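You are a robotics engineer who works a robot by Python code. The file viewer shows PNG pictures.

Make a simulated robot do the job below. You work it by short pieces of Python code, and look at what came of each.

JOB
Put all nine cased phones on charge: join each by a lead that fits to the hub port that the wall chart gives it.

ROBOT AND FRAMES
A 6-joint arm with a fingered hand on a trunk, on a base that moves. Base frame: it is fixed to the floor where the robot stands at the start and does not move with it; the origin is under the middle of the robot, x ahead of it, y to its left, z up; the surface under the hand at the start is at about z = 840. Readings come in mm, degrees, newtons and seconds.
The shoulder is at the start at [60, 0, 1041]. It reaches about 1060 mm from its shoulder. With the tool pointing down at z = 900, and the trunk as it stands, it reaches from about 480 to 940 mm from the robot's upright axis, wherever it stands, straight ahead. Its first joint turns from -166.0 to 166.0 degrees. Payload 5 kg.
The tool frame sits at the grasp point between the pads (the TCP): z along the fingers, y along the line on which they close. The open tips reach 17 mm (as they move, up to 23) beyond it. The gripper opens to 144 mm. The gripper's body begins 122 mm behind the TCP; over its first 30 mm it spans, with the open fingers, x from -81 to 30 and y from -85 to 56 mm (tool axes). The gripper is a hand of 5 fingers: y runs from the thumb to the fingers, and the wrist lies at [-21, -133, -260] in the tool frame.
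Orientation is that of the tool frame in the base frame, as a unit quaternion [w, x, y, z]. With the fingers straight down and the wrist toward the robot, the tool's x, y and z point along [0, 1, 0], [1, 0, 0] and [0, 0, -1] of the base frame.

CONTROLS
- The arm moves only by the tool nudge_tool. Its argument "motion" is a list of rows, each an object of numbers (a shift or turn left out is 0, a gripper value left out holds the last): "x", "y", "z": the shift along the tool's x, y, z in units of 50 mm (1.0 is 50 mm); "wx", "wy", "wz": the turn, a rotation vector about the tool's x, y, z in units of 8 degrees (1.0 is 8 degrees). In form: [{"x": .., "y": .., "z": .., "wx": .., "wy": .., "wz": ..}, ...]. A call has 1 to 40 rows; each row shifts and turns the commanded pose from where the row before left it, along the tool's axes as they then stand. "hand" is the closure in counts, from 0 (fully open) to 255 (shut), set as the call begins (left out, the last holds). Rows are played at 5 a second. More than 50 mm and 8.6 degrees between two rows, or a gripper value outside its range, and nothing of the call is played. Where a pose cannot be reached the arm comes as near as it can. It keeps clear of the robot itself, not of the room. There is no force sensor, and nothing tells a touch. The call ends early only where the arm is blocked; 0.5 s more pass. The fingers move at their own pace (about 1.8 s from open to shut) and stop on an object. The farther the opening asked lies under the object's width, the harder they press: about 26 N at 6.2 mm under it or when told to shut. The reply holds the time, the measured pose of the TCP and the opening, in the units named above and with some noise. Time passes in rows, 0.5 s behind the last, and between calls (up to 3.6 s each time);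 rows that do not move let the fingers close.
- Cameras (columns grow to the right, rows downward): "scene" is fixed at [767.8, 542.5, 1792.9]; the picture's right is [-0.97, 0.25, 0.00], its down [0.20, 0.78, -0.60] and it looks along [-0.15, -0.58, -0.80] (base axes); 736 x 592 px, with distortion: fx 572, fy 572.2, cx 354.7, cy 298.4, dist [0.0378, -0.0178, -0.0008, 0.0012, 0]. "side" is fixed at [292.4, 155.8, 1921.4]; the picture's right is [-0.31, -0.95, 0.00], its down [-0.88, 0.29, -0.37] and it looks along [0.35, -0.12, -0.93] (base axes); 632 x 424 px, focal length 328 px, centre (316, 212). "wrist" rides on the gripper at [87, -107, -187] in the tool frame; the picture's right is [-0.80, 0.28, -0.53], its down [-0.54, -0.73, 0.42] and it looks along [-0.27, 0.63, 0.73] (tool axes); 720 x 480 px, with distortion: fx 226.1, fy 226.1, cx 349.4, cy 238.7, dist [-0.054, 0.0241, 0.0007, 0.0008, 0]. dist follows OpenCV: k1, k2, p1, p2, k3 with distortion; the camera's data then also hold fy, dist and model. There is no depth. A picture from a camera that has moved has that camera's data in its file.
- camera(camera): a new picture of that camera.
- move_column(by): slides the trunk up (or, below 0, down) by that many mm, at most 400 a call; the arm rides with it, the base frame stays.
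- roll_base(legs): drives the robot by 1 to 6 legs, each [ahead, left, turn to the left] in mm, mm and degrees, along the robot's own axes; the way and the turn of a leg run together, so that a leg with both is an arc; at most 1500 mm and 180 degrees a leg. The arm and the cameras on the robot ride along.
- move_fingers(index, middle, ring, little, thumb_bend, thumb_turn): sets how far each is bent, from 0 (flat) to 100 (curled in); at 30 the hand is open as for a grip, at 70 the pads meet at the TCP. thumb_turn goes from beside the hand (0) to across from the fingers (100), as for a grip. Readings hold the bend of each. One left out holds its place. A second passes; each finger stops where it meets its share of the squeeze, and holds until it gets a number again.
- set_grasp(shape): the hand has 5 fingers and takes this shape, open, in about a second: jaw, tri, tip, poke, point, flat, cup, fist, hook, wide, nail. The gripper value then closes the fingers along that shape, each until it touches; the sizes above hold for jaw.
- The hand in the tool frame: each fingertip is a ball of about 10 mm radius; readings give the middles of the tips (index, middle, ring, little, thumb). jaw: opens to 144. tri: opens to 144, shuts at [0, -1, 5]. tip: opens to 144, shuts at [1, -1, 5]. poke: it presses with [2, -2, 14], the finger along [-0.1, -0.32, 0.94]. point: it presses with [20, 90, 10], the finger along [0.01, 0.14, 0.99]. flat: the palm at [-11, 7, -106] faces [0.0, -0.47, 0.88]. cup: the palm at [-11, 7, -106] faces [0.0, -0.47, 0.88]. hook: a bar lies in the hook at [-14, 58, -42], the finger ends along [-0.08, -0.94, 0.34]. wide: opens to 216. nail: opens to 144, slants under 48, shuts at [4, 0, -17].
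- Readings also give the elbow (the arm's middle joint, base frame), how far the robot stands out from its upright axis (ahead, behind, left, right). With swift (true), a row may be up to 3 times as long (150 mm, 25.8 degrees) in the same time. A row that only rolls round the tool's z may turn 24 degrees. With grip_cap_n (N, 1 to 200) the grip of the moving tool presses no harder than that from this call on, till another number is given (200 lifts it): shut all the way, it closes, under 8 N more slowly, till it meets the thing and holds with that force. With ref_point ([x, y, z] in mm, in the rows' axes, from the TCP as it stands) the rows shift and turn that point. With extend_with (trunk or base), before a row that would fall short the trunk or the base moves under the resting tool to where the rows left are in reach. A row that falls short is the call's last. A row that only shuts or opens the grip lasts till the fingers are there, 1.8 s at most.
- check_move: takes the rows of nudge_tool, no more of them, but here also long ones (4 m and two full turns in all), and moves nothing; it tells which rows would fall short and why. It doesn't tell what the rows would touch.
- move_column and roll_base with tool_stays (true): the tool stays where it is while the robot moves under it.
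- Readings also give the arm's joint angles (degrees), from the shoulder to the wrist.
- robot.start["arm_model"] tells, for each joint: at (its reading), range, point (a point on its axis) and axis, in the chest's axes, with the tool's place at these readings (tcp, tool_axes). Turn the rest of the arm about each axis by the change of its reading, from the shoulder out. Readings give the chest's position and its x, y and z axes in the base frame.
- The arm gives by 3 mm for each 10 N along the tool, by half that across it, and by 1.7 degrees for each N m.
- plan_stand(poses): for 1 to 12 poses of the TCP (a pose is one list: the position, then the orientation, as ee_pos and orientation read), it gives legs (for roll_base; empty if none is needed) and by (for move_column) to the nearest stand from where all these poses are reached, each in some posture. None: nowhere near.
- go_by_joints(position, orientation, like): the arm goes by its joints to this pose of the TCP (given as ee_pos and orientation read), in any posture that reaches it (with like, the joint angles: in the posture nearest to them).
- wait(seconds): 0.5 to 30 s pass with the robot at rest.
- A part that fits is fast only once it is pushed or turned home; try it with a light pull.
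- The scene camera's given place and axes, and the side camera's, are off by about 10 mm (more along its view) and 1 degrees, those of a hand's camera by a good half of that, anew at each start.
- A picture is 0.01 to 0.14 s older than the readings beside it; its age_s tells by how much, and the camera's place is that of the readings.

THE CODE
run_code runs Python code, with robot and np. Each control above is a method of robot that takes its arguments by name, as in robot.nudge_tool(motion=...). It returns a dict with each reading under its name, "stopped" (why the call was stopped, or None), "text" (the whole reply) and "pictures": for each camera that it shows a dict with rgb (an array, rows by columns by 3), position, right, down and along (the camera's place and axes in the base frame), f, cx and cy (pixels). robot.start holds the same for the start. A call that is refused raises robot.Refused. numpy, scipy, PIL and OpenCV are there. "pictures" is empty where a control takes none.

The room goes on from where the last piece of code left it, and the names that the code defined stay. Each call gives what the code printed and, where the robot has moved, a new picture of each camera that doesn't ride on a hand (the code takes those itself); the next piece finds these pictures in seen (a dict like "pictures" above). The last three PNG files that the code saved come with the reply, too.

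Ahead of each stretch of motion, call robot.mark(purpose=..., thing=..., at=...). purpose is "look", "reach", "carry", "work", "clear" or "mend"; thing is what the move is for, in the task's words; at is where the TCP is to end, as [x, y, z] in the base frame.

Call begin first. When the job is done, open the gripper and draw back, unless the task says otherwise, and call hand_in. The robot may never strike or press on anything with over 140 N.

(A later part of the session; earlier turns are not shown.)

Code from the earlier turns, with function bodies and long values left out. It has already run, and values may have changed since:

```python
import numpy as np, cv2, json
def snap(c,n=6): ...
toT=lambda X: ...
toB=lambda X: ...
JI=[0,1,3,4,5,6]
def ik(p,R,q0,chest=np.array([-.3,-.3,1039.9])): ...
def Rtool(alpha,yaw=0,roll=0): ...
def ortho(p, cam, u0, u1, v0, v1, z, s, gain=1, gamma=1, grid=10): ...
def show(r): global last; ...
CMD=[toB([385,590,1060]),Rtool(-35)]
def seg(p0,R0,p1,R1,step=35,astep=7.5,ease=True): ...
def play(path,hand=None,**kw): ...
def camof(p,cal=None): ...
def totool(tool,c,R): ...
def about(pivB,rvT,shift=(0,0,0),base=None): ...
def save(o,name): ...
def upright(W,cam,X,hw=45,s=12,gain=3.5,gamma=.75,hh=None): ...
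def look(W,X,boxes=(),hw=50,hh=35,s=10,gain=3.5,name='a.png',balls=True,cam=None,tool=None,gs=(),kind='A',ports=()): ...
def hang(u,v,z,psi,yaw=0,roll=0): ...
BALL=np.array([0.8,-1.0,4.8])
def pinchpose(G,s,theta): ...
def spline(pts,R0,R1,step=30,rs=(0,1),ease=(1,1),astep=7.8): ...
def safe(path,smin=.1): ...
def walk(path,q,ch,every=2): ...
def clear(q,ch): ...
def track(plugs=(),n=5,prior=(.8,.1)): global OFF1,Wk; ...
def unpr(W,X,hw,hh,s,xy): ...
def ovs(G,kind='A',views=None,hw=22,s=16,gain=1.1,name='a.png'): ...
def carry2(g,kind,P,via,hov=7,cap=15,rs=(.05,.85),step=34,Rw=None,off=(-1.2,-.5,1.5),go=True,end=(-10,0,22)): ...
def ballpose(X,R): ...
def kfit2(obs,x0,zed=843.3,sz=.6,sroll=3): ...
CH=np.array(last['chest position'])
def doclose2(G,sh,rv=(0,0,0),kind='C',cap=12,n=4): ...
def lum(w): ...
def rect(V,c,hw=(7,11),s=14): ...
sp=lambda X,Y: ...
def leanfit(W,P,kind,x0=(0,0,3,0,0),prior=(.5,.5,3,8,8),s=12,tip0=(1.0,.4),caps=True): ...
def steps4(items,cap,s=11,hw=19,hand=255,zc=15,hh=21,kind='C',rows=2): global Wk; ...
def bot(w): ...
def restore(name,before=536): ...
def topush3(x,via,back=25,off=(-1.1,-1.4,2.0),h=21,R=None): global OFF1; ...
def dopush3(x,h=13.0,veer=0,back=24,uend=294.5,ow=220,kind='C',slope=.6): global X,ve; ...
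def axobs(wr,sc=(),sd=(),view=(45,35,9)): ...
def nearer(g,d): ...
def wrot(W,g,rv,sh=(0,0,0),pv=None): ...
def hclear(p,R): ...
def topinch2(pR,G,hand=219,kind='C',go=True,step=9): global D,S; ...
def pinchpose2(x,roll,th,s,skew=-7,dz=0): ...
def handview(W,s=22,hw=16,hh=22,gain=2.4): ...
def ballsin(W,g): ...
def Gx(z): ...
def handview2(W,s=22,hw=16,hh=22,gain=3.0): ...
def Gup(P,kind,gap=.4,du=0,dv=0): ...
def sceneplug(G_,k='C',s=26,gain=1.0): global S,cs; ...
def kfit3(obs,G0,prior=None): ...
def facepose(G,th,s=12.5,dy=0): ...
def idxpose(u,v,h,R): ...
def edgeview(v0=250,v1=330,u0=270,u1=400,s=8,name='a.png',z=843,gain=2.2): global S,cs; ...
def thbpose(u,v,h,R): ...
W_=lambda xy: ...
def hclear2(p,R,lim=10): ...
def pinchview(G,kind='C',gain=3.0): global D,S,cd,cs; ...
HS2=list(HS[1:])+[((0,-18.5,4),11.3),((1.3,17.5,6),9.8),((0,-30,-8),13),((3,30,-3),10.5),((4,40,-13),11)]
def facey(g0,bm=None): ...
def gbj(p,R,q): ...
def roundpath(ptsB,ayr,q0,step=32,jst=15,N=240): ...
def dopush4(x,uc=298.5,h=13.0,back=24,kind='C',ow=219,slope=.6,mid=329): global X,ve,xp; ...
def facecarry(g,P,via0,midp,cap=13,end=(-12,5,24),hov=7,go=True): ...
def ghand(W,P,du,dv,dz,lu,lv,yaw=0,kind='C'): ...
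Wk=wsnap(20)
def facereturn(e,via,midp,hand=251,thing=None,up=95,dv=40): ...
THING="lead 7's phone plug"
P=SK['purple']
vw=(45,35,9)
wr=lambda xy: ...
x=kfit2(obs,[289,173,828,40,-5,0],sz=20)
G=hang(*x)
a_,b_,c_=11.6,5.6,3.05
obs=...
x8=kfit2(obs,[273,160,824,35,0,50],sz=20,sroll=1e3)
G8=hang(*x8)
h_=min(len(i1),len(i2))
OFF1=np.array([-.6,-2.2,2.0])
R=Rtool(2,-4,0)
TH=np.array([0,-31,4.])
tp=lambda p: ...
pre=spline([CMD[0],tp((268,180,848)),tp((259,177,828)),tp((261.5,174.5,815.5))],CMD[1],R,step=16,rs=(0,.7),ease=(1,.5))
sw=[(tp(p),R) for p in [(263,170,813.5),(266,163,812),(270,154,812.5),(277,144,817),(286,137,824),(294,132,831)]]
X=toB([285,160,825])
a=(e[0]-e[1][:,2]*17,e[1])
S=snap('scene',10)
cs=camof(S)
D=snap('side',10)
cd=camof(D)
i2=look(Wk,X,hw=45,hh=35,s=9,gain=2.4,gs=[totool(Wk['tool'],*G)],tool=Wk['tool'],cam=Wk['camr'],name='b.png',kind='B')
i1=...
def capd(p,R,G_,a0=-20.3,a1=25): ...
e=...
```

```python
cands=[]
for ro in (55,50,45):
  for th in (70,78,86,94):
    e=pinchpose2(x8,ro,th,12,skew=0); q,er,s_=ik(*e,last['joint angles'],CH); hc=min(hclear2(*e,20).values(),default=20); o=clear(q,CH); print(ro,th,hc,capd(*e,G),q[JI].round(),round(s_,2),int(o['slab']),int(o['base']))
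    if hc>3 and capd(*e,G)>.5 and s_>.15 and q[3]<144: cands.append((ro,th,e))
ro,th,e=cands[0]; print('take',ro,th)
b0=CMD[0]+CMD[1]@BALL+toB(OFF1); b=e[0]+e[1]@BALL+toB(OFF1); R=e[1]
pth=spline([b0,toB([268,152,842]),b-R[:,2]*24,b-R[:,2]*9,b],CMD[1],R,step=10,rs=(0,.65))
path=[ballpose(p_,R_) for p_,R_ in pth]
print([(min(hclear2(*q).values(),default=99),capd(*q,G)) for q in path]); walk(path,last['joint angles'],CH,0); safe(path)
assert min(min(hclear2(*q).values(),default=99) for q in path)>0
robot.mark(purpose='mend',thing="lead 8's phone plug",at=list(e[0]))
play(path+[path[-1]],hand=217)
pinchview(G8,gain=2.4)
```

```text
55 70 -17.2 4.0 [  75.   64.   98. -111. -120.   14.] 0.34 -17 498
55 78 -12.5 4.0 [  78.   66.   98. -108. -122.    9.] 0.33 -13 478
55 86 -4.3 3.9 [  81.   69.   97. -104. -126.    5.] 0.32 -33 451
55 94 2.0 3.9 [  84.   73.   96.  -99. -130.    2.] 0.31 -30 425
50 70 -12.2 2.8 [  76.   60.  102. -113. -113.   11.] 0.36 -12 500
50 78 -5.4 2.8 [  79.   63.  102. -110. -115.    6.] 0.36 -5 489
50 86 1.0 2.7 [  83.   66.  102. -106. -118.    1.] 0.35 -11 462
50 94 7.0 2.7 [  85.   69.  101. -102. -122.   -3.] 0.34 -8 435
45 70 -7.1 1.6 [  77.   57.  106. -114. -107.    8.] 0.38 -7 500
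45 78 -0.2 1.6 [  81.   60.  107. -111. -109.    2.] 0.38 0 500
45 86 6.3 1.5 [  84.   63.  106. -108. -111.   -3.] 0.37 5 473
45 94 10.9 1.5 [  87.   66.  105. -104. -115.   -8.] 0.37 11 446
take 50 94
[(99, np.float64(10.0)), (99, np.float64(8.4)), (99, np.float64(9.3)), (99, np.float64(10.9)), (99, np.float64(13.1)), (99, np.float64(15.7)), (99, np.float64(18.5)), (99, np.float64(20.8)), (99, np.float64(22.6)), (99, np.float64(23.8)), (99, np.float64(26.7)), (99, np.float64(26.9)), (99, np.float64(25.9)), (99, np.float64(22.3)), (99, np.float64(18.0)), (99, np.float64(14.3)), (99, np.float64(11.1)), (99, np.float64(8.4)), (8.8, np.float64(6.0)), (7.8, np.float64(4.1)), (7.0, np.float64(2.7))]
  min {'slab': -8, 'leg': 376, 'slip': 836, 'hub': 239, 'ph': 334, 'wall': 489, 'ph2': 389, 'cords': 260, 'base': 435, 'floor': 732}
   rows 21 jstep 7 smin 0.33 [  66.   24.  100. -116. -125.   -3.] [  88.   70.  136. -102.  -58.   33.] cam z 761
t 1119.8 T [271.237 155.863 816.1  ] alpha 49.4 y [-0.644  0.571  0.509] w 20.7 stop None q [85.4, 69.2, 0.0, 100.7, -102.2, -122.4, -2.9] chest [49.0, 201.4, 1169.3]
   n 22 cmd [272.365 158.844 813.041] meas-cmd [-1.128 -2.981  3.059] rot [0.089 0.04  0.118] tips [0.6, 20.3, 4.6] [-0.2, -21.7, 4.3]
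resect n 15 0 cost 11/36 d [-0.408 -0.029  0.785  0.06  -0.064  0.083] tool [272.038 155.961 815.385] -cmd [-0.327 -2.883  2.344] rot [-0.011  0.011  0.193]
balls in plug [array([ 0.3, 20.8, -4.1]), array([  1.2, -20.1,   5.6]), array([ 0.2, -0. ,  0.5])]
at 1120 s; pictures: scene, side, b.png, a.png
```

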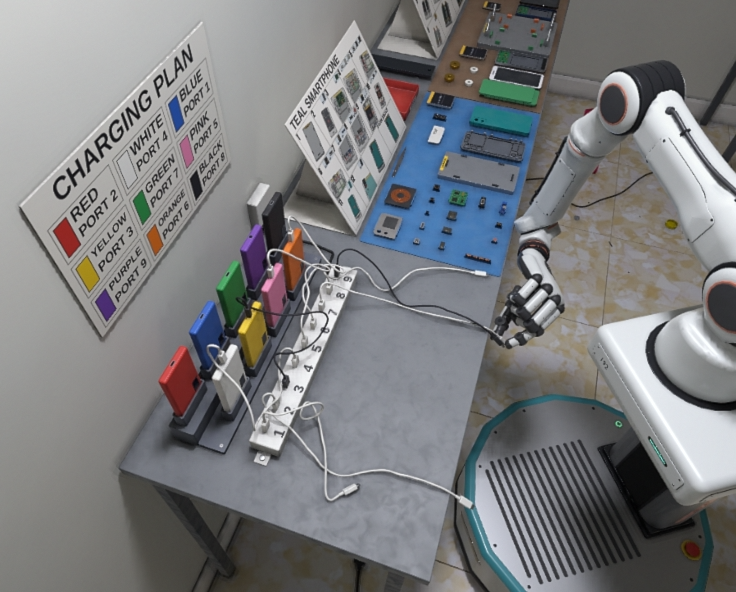

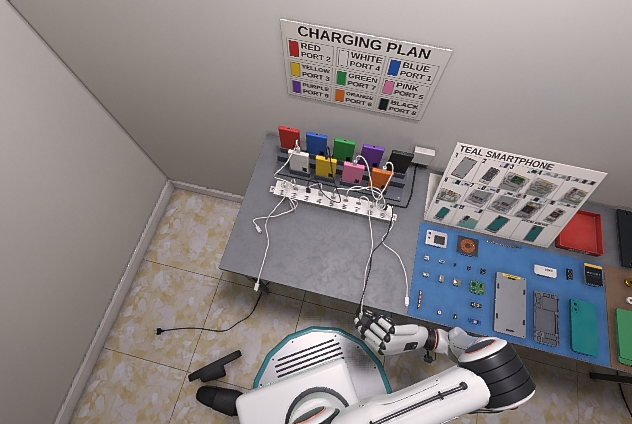

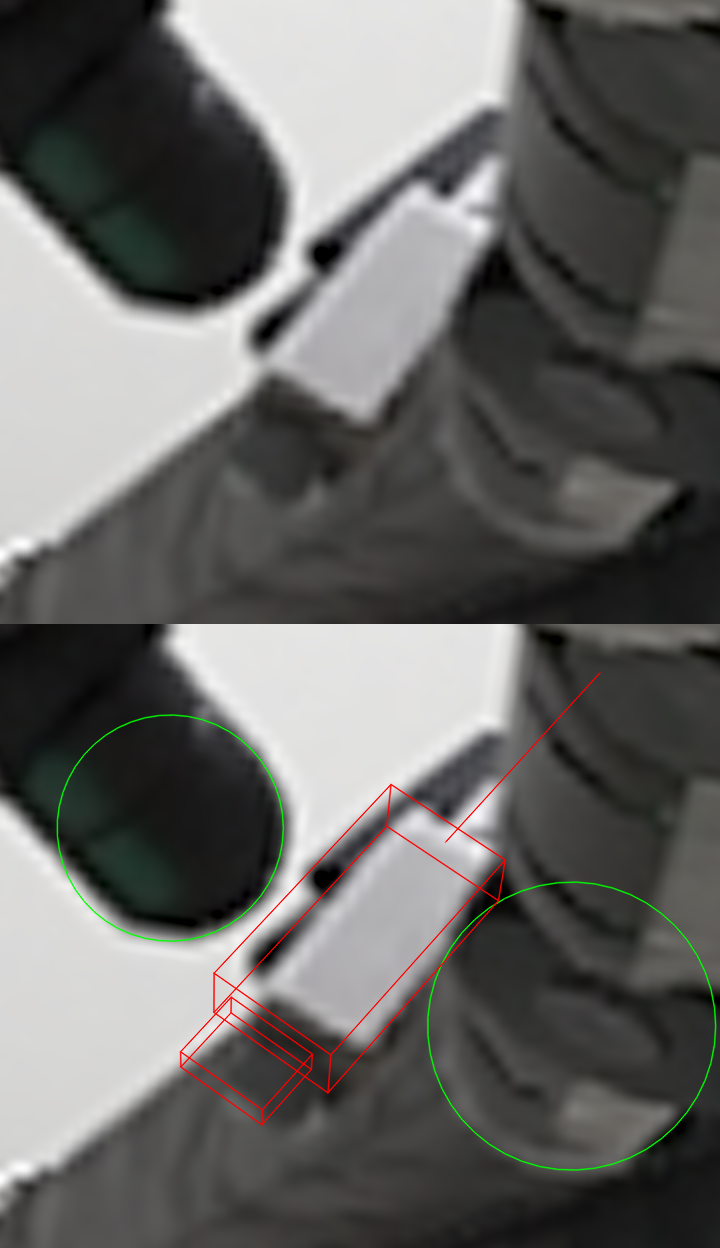

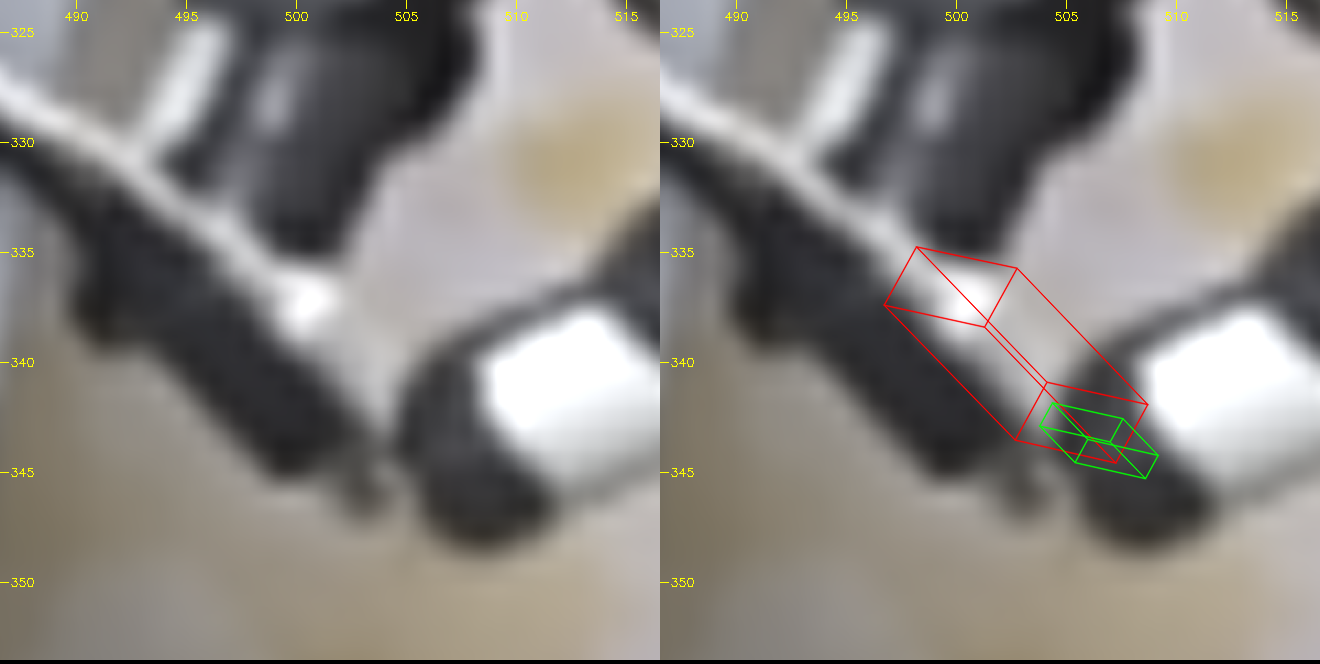

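```python
pv_=CMD[0]+CMD[1]@BALL; c0=about(pv_,(0,0,0),(.8,1.5,-1.2)); b=pv_+toB([.8,1.5,-1.2]); ax=toT(G8[1][:,0])
ks=[.08,.22,.4,.58,.76,.91,1]
path=[about(b,tuple(-35*k*ax),(12*k**1.5,-58*k,13*k**1.5),c0) for k in ks]
print([min(hclear2(*q).values(),default=99) for q in path]); walk([c0]+path,last['joint angles'],CH,0); safe([c0]+path)
robot.mark(purpose='mend',thing="lead 8's phone plug",at=list(path[-1][0]))
play([c0]*5,hand=255,grip_cap_n=9)
ft=np.array(last['fingertips']); d_=np.linalg.norm(ft[0]-ft[4]); print('ball distance',d_)
track(n=6); i1=upright(Wk,Wk['camr'],G8[0],hw=30,hh=26,s=10,gain=2.4)[0]; save(i1,'c.png')
if d_>21:
    play(path,hand=255,grip_cap_n=9); ft=np.array(last['fingertips']); print('ball distance',np.linalg.norm(ft[0]-ft[4]))
    a=(CMD[0]-CMD[1][:,2]*22,CMD[1])
    play([(CMD[0].copy(),CMD[1].copy())]*2,hand=215); play(seg(CMD[0],CMD[1],*a,12),hand=215)
track(n=8); S=snap('scene',10); cs=camof(S); D=snap('side',10); cd=camof(D)
save(np.hstack([ortho(S,cs,250,560,60,220,835,3.6,gain=1.1,grid=20),ortho(D,cd,250,560,60,220,835,3.6,gain=1.1,grid=20)]),'a.png'); ovs(G,'B',name='b.png')
```

```text
[8.8, 9.5, 9.5, 9.2, 7.7, 6.3, 5.4]
  min {'slab': -9, 'leg': 434, 'slip': 834, 'hub': 298, 'ph': 398, 'wall': 534, 'ph2': 453, 'cords': 352, 'base': 434, 'floor': 731}
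   rows 8 jstep 7 smin 0.34 [  85.   48.  101. -107. -122.  -28.] [  97.   70.  125. -102.  -86.   -4.] cam z 760
t 1121.3 T [272.517 158.119 813.7  ] alpha 49.4 y [-0.644  0.571  0.509] w 11.5 stop None q [85.2, 69.4, 0.0, 100.7, -102.2, -122.2, -3.0] chest [49.0, 201.4, 1169.3]
   n 5 cmd [273.165 160.344 811.841] meas-cmd [-0.648 -2.225  1.859] rot [0.089 0.04  0.118] tips [1.5, 14.5, 5.2] [-0.3, -15.2, 4.5]
ball distance 29.76272836955644
resect n 15 0 cost 12/36 d [-0.256  0.28  -0.323  0.012 -0.099  0.085] tool [272.297 157.776 812.945] -cmd [-0.868 -2.568  1.104] rot [0.007 0.046 0.153]
t 1125.3 T [284.734 103.499 826.   ] alpha 51.4 y [-0.308  0.935  0.176] w 12.2 stop None q [96.8, 48.3, 0.0, 124.7, -105.0, -87.2, -27.0] chest [48.7, 201.7, 1169.3]
   n 7 cmd [284.061 105.015 825.543] meas-cmd [ 0.673 -1.516  0.457] rot [ 0.313 -0.104  0.301] tips [1.5, 14.5, 5.2] [1.1, -13.7, 2.5]
ball distance 28.331784271379732
t 1126.7 T [283.474 102.685 826.8  ] alpha 51.5 y [-0.307  0.935  0.179] w 22.2 stop None q [96.8, 48.2, 0.0, 124.8, -105.0, -87.2, -27.0] chest [48.6, 201.8, 1169.3]
   n 2 cmd [284.061 105.015 825.543] meas-cmd [-0.586 -2.331  1.257] rot [ 0.48  -0.077  0.235] tips [1.6, 19.4, 6.0] [0.9, -19.5, 3.6]
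t 1127.9 T [267.53   95.114 839.5  ] alpha 51.5 y [-0.307  0.935  0.179] w 22.1 stop None q [99.5, 46.0, 0.0, 125.8, -107.3, -88.5, -25.8] chest [48.7, 201.7, 1169.3]
   n 3 cmd [267.937  97.443 838.454] meas-cmd [-0.407 -2.33   1.046] rot [ 0.48  -0.077  0.235] tips [1.3, 21.2, 6.7] [1.0, -22.3, 4.3]
resect n 33 6 cost 54/201 d [ 1.053  0.312  0.735  0.012 -0.016  0.02 ] tool [269.047  95.033 841.669] -cmd [ 1.11  -2.41   3.215] rot [ 0.306 -0.007  0.3  ]
at 1128 s; pictures: scene, side, c.png, a.png, b.png
```

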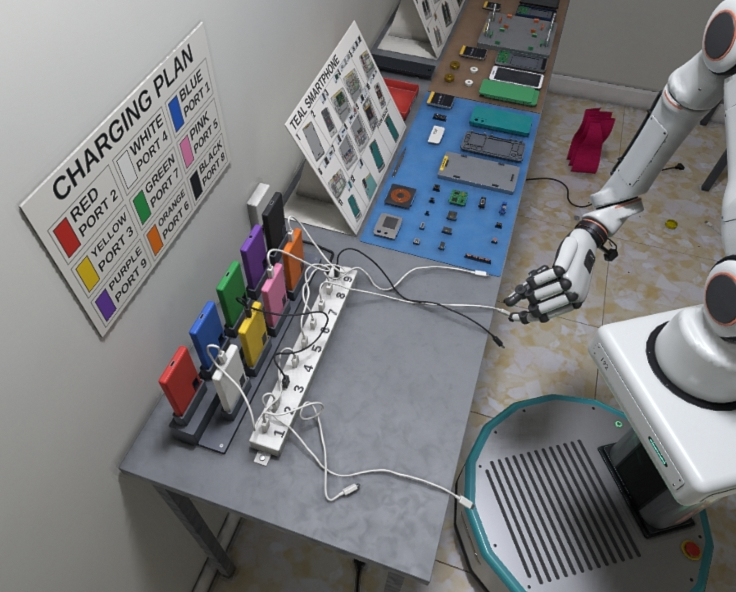

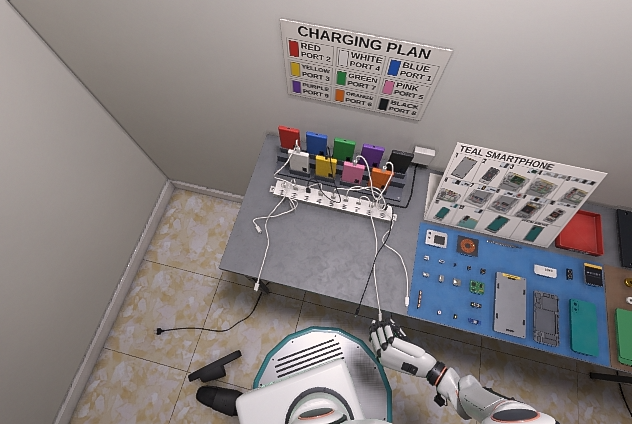

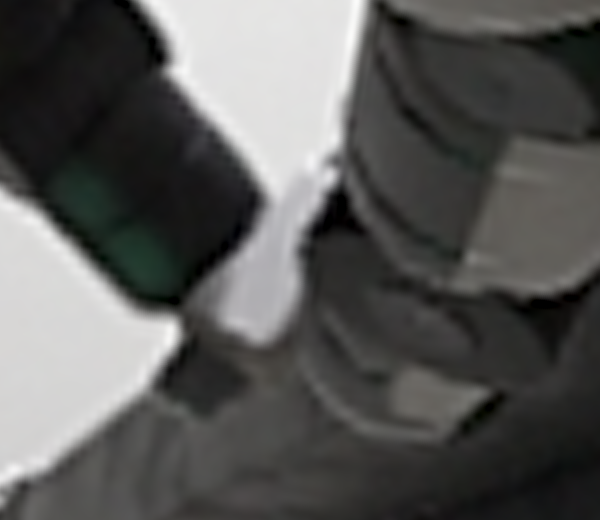

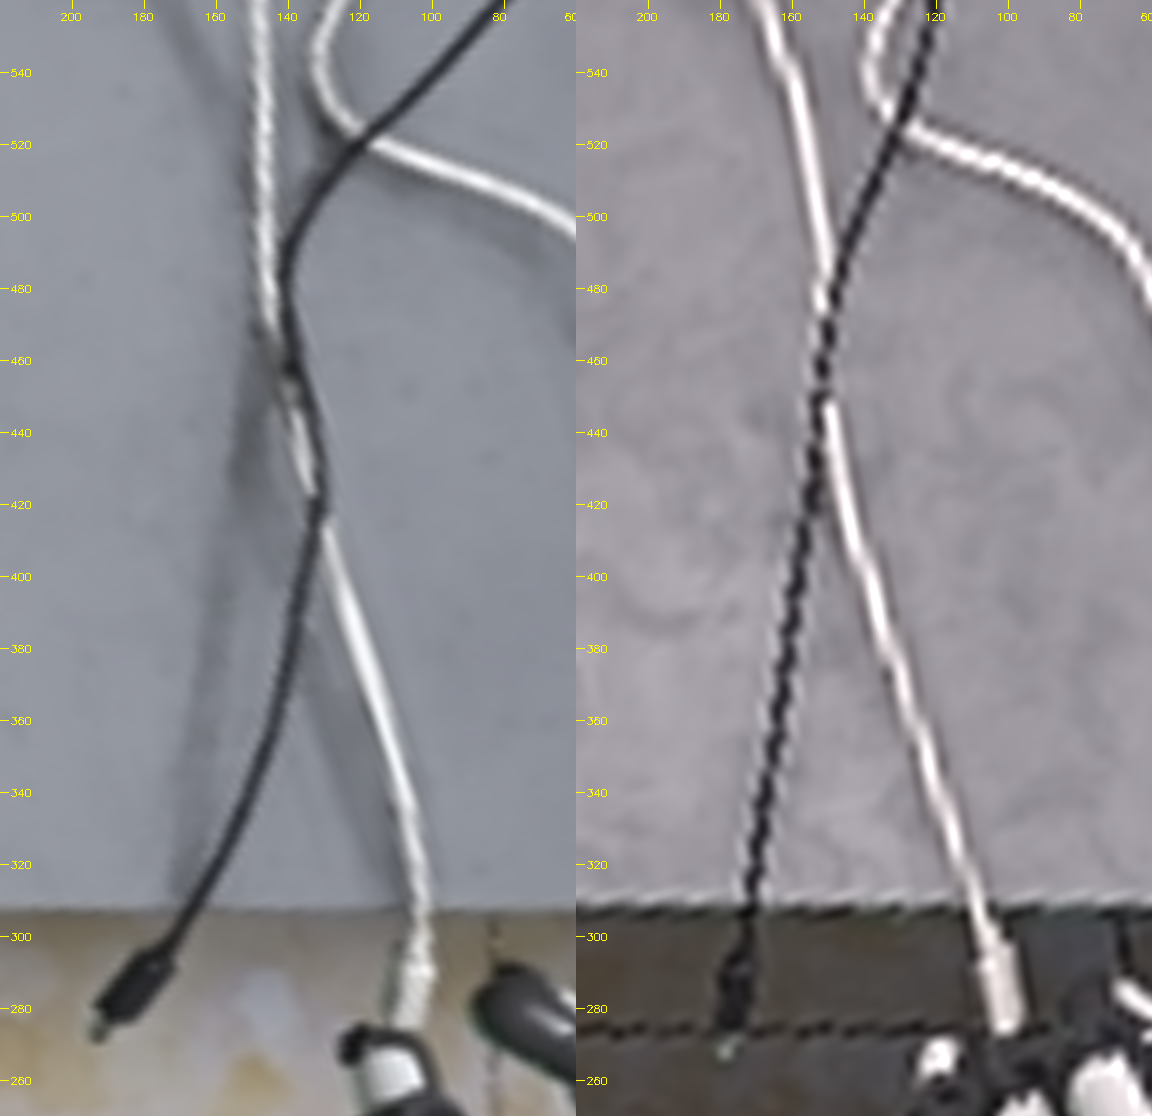

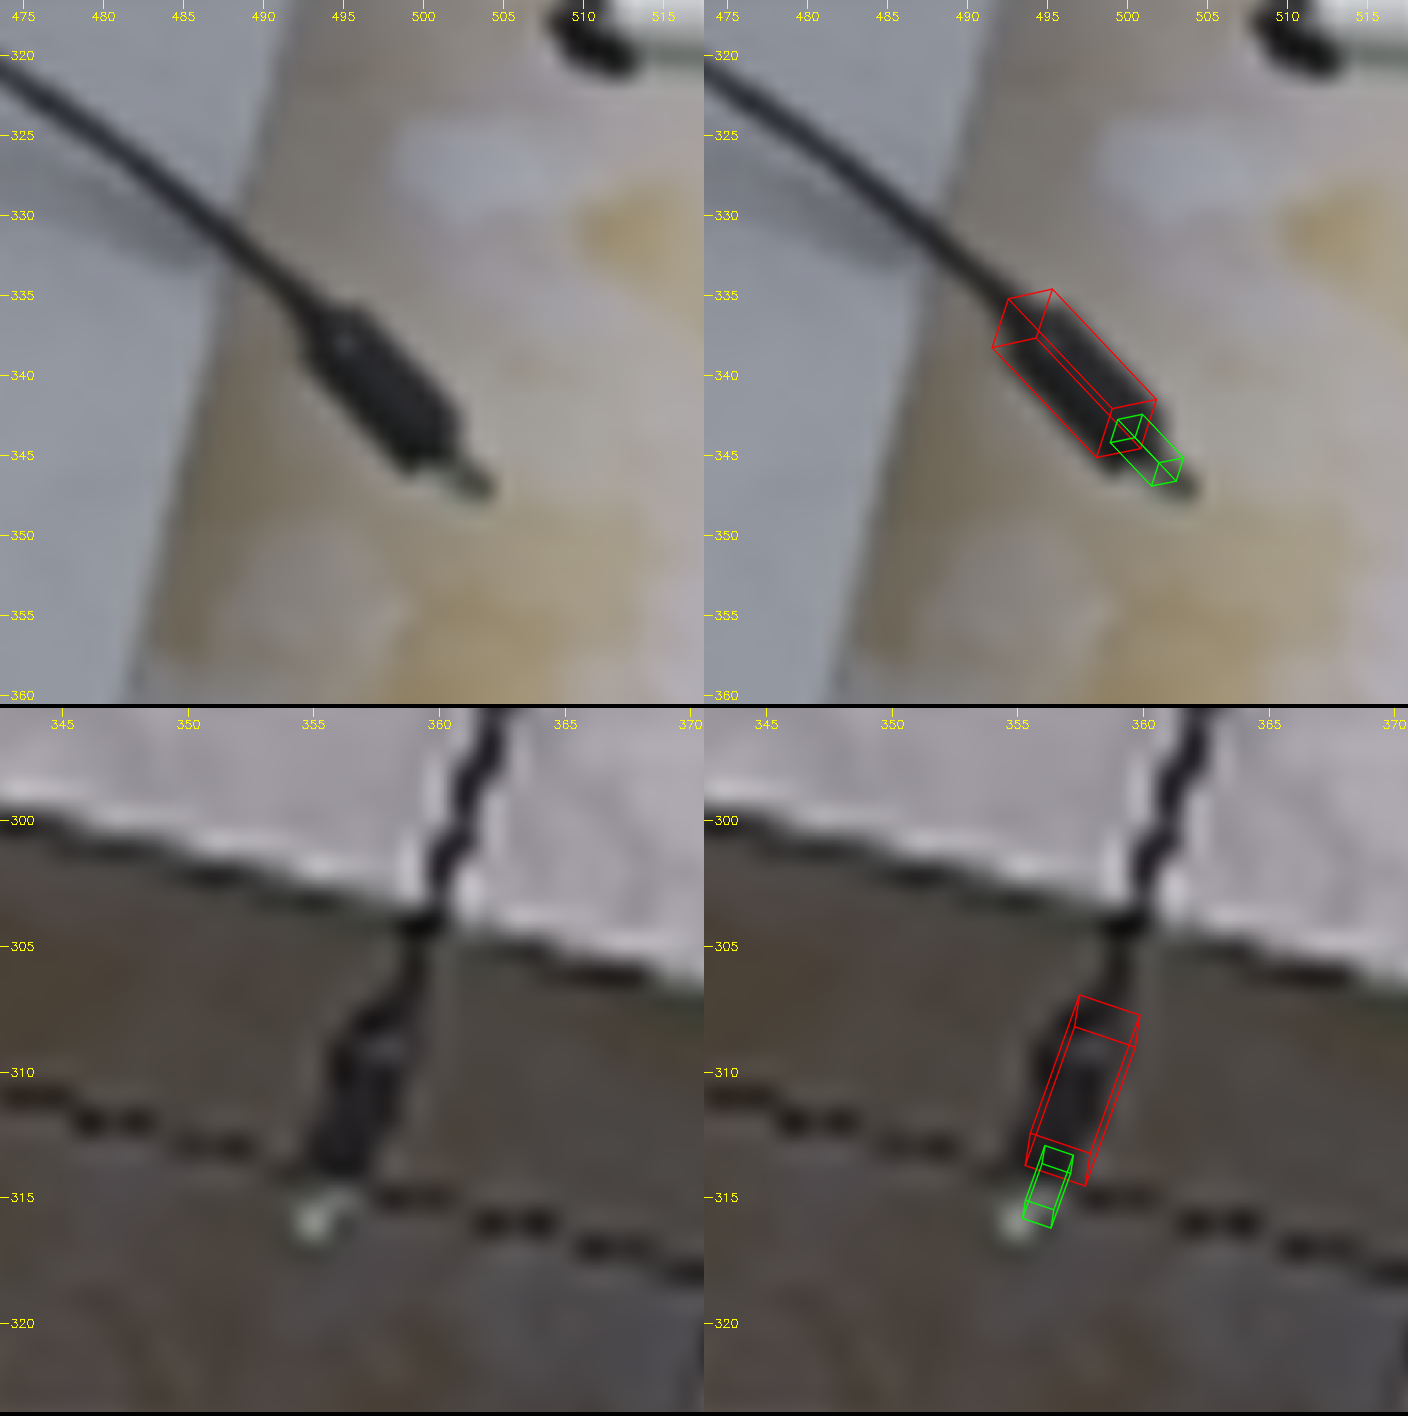

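```python
obs=[(cs,np.array([503.8,347.6]),(-20.3,0,0)),(cs,np.array([500.5,344.0]),(-11.3,0,0)),(cs,np.array([494.3,337.4]),(11.3,0,0)),(cd,np.array([354.9,316.2]),(-20.3,0,0)),(cd,np.array([356,313.7]),(-11.3,0,0)),(cd,np.array([357.8,308.1]),(11.3,0,0))]
x=kfit2(obs,x,sz=20); G=hang(*x); OFF1=np.array([-.5,-2.4,2.0])
e=pinchpose(G,13.8,50); R=e[1]; b0=CMD[0]+CMD[1]@BALL+toB(OFF1); b=e[0]+e[1]@BALL+toB(OFF1)
pth=spline([b0,toB([268,135,858]),b-R[:,2]*24,b-R[:,2]*9,b],CMD[1],R,step=16,rs=(0,.7))
path=[ballpose(p_,R_) for p_,R_ in pth]
print([min(hclear2(*q).values(),default=99) for q in path]); walk(path,last['joint angles'],CH,0); safe(path)
robot.mark(purpose='reach',thing=THING,at=list(e[0]))
play(path+[path[-1]],hand=223)
pinchview(G,'B',gain=4)
```

```text
kfit [284.8 174.7 824.1  40.8  -6.2   0. ] res [-0.3 -0.5  0.3  0.4 -0.2 -0.1 -0.  -0.1 -0.3  0.2  0.1  0.2] [0.  0.1]
[99, 99, 99, 99, 99, 99, 99, 99, 99, 99, 99, 99, 99, 99, 99]
  min {'slab': 7, 'leg': 367, 'slip': 844, 'hub': 230, 'ph': 327, 'wall': 482, 'ph2': 382, 'cords': 254, 'base': 515, 'floor': 836}
   rows 15 jstep 11 smin 0.37 [  64.   21.  128. -119.  -86.  -25.] [  99.   44.  140. -107.  -55.   41.] cam z 871
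t 1132.1 T [286.232 176.872 830.6  ] alpha 0.6 y [ 0.105  0.994 -0.002] w 20.4 stop None q [63.9, 26.7, 0.0, 134.9, -117.0, -55.0, 36.6] chest [50.2, 201.6, 1168.1]
   n 16 cmd [287.451 177.844 828.126] meas-cmd [-1.219 -0.972  2.474] rot [-0.122  0.112  0.2  ] tips [1.5, 19.2, 5.7] [-0.5, -20.1, 3.9]
resect n 16 3 cost 23/87 d [ 0.296  0.625 -0.391 -0.01  -0.011 -0.007] tool [286.154 175.545 829.667] -cmd [-1.296 -2.299  1.541] rot [-0.101  0.063  0.15 ]
balls in plug [array([-0.3, 20.2, -0.1]), array([  2.5, -19.1,   0. ]), array([0.9, 0. , 0.2])]
at 1132 s; pictures: scene, side, b.png, a.png
```

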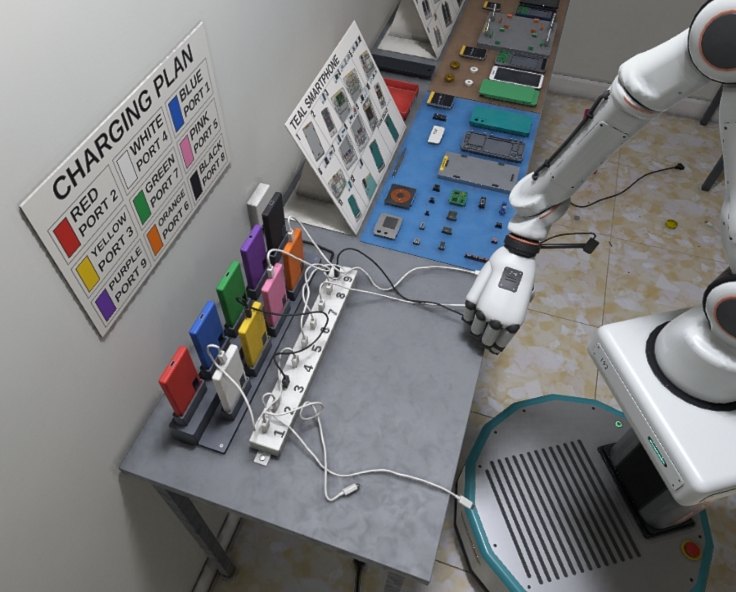

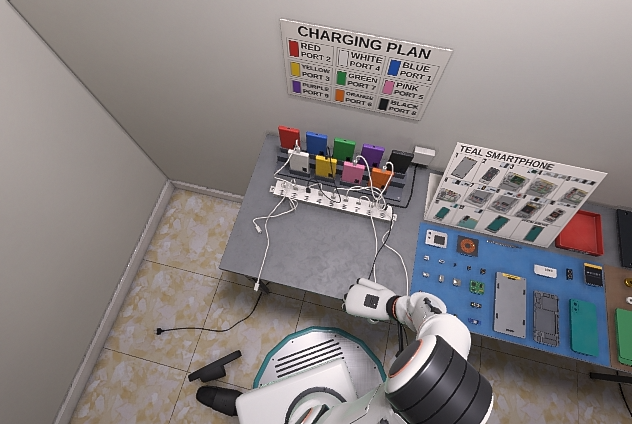

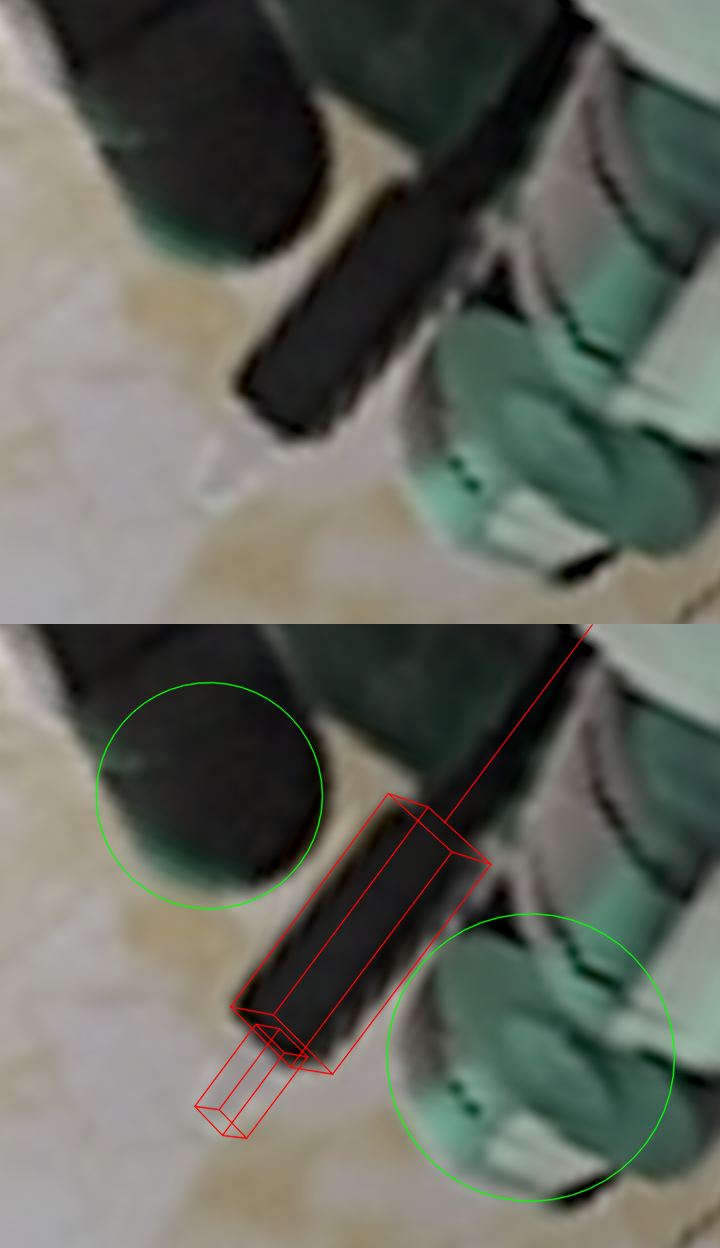

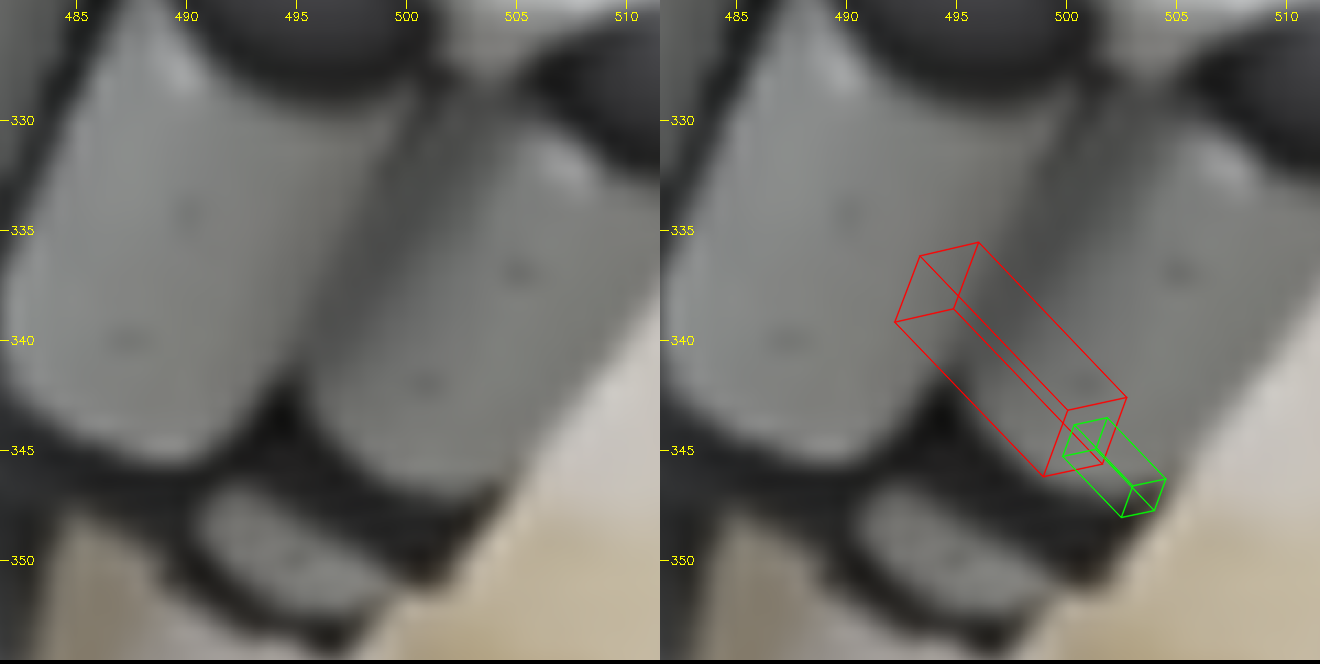

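```python
ax=toT(G[1][:,0]); x[5]=20; G=hang(*x)
g=doclose2(G,tuple(ax*1.2+[0,.3,0]),tuple(ax*8.0),kind='B',cap=12,n=4)
ft=np.array(last['fingertips']); print(np.linalg.norm(ft[0]-ft[4]),g[0],g[1].round(2))
look(Wk,G[0],hw=26,hh=24,s=14,gain=5,gs=[g],tool=Wk['tool'],cam=Wk['camr'],name='b.png',kind='B',balls=False)
```

```text
t 1133.4 T [288.138 174.294 830.7  ] alpha 1.1 y [0.02  0.994 0.106] w 9.5 stop None q [66.6, 30.9, 0.0, 130.4, -117.0, -64.1, 35.3] chest [50.2, 201.5, 1168.1]
   n 4 cmd [288.235 177.606 828.992] meas-cmd [-0.098 -3.312  1.708] rot [ 0.014  0.01  -0.199] tips [2.0, 12.3, 4.7] [0.0, -13.0, 3.7]
resect n 17 0 cost 4/40 d [ 0.007  0.202 -0.19  -0.116 -0.023  0.027] tool [287.721 174.738 831.122] -cmd [-0.515 -2.868  2.131] rot [ 0.007 -0.092 -0.103]
hfit d [-0.098  0.109  0.017 -3.545  0.26   2.361] cost 0.51 tip [18.722 -0.463 19.958] balls [ 2.8 11.8 -0.8] [  3.9 -13.4   2.4]
theta 49.936069903505064
   centre [284.678 175.931 824.239] tip [269.427 176.763 810.867] axis [75.1 -4.1 65.9] wide [-11.1  97.6  18.7]
25.398622009865026 [3.2   0.403 6.903] [[-0.76  0.13  0.63]
 [ 0.04  0.99 -0.15]
 [-0.64 -0.09 -0.76]]
at 1133 s; pictures: scene, side, a.png, b.png
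```

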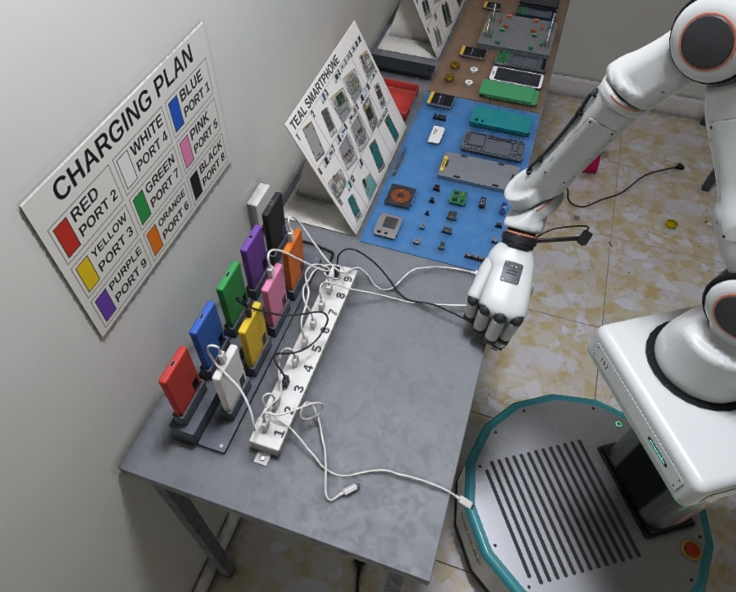

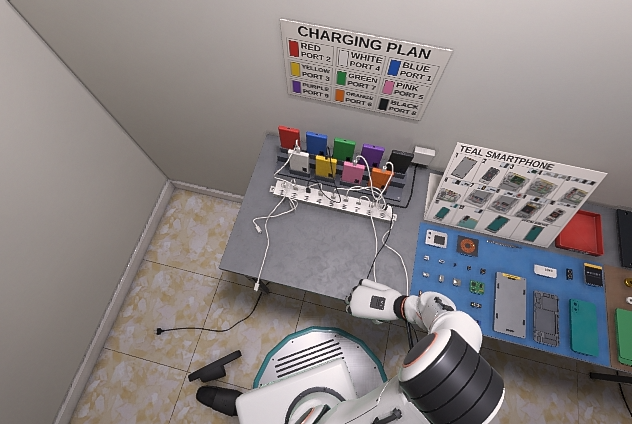

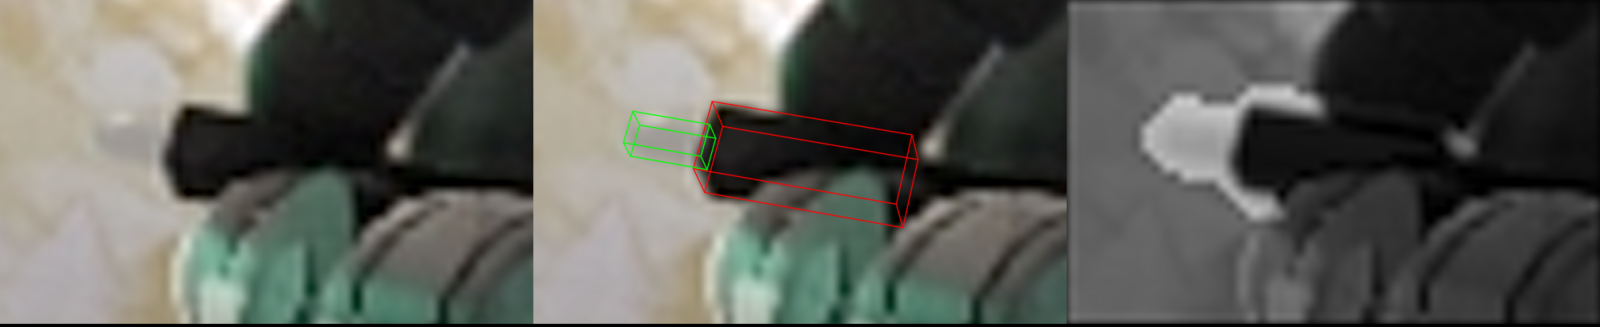

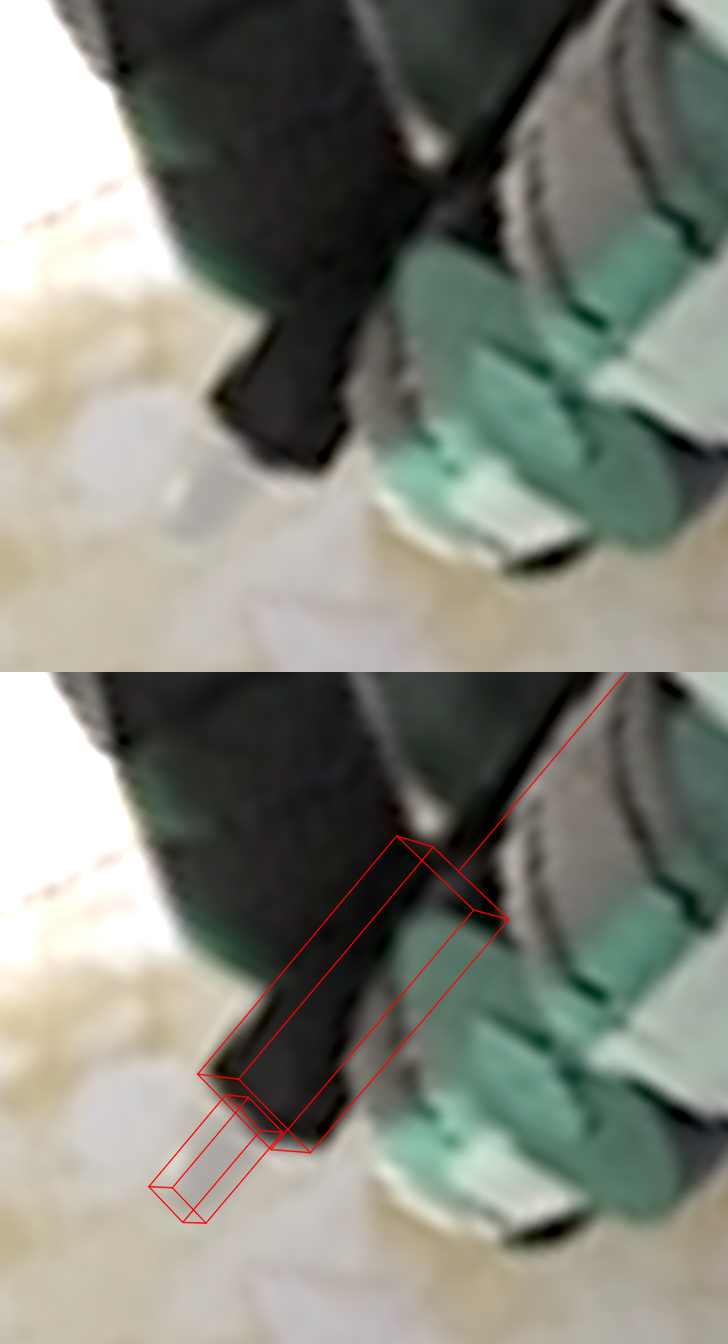

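```python
def aligny(g):
    ex=g[1][:,0]; ey=np.array([0,1.,0])-ex*ex[1]; ey/=np.linalg.norm(ey); return g[0],np.array([ex,ey,np.cross(ex,ey)]).T
g=aligny(g); g=nearer(g,.8)
g=carry2(g,'B',P,[(294,176,885),(420,190,1030),(610,225,1125)],rs=(.12,.85),cap=12,off=(-.6,.2,2),hov=7,end=(-16,2,28))
look(Wk,P+[0,0,16],hw=20,hh=26,s=18,gain=3.2,gs=[g],tool=Wk['tool'],cam=Wk['camr'],ports=[P],name='b.png',kind='B',balls=False)
S=snap('scene',14); cs=camof(S); ovs((Wk['tool'][0]+Wk['tool'][1]@g[0],Wk['tool'][1]@g[1]),'B',views=[(S,cs)],hw=16,s=20,gain=1.6,name='c.png')
```

```text
min {'slab': 7, 'leg': 379, 'slip': 857, 'hub': 208, 'ph': 46, 'wall': 73, 'ph2': 16, 'cords': 180, 'base': 529, 'floor': 849}
   rows 25 jstep 4 smin 0.29 [  45.    7.   85. -118.  -79.   25.] [ 67.  37. 131. -87. -57.  52.] cam z 1016
t 1139.7 T [ 767.043  240.681 1063.   ] alpha 49.7 y [-0.006  0.999  0.045] w 7.5 stop None q [45.1, 37.2, 0.0, 84.9, -87.4, -58.0, 25.7] chest [49.5, 201.0, 1168.3]
   n 26 cmd [ 767.059  242.296 1060.98 ] meas-cmd [-0.016 -1.615  2.02 ] rot [0.135 0.23  0.381] tips [2.0, 12.3, 4.7] [0.7, -12.9, 4.6]
resect n 5 9 cost 61/242 d [-0.252  0.232 -0.306  0.053 -0.002  0.003] tool [ 766.077  241.204 1063.433] -cmd [-0.982 -1.092  2.453] rot [0.148 0.258 0.406]
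hfit d [-0.391 -0.141  1.197 -1.201  2.608  1.519] cost 1.28 tip [20.629 -1.509 17.891] balls [ 3.4 12.2 -0.6] [  2.8 -13.   -1.9]
   centre [ 767.388  241.417 1056.356] tip [ 766.371  240.934 1036.088] axis [ 5.   2.4 99.8] wide [  1.3 100.   -2.4]
   tip-target [-2.63 -1.89  7.09]
at 1140 s; pictures: scene, side, a.png, b.png, c.png
```

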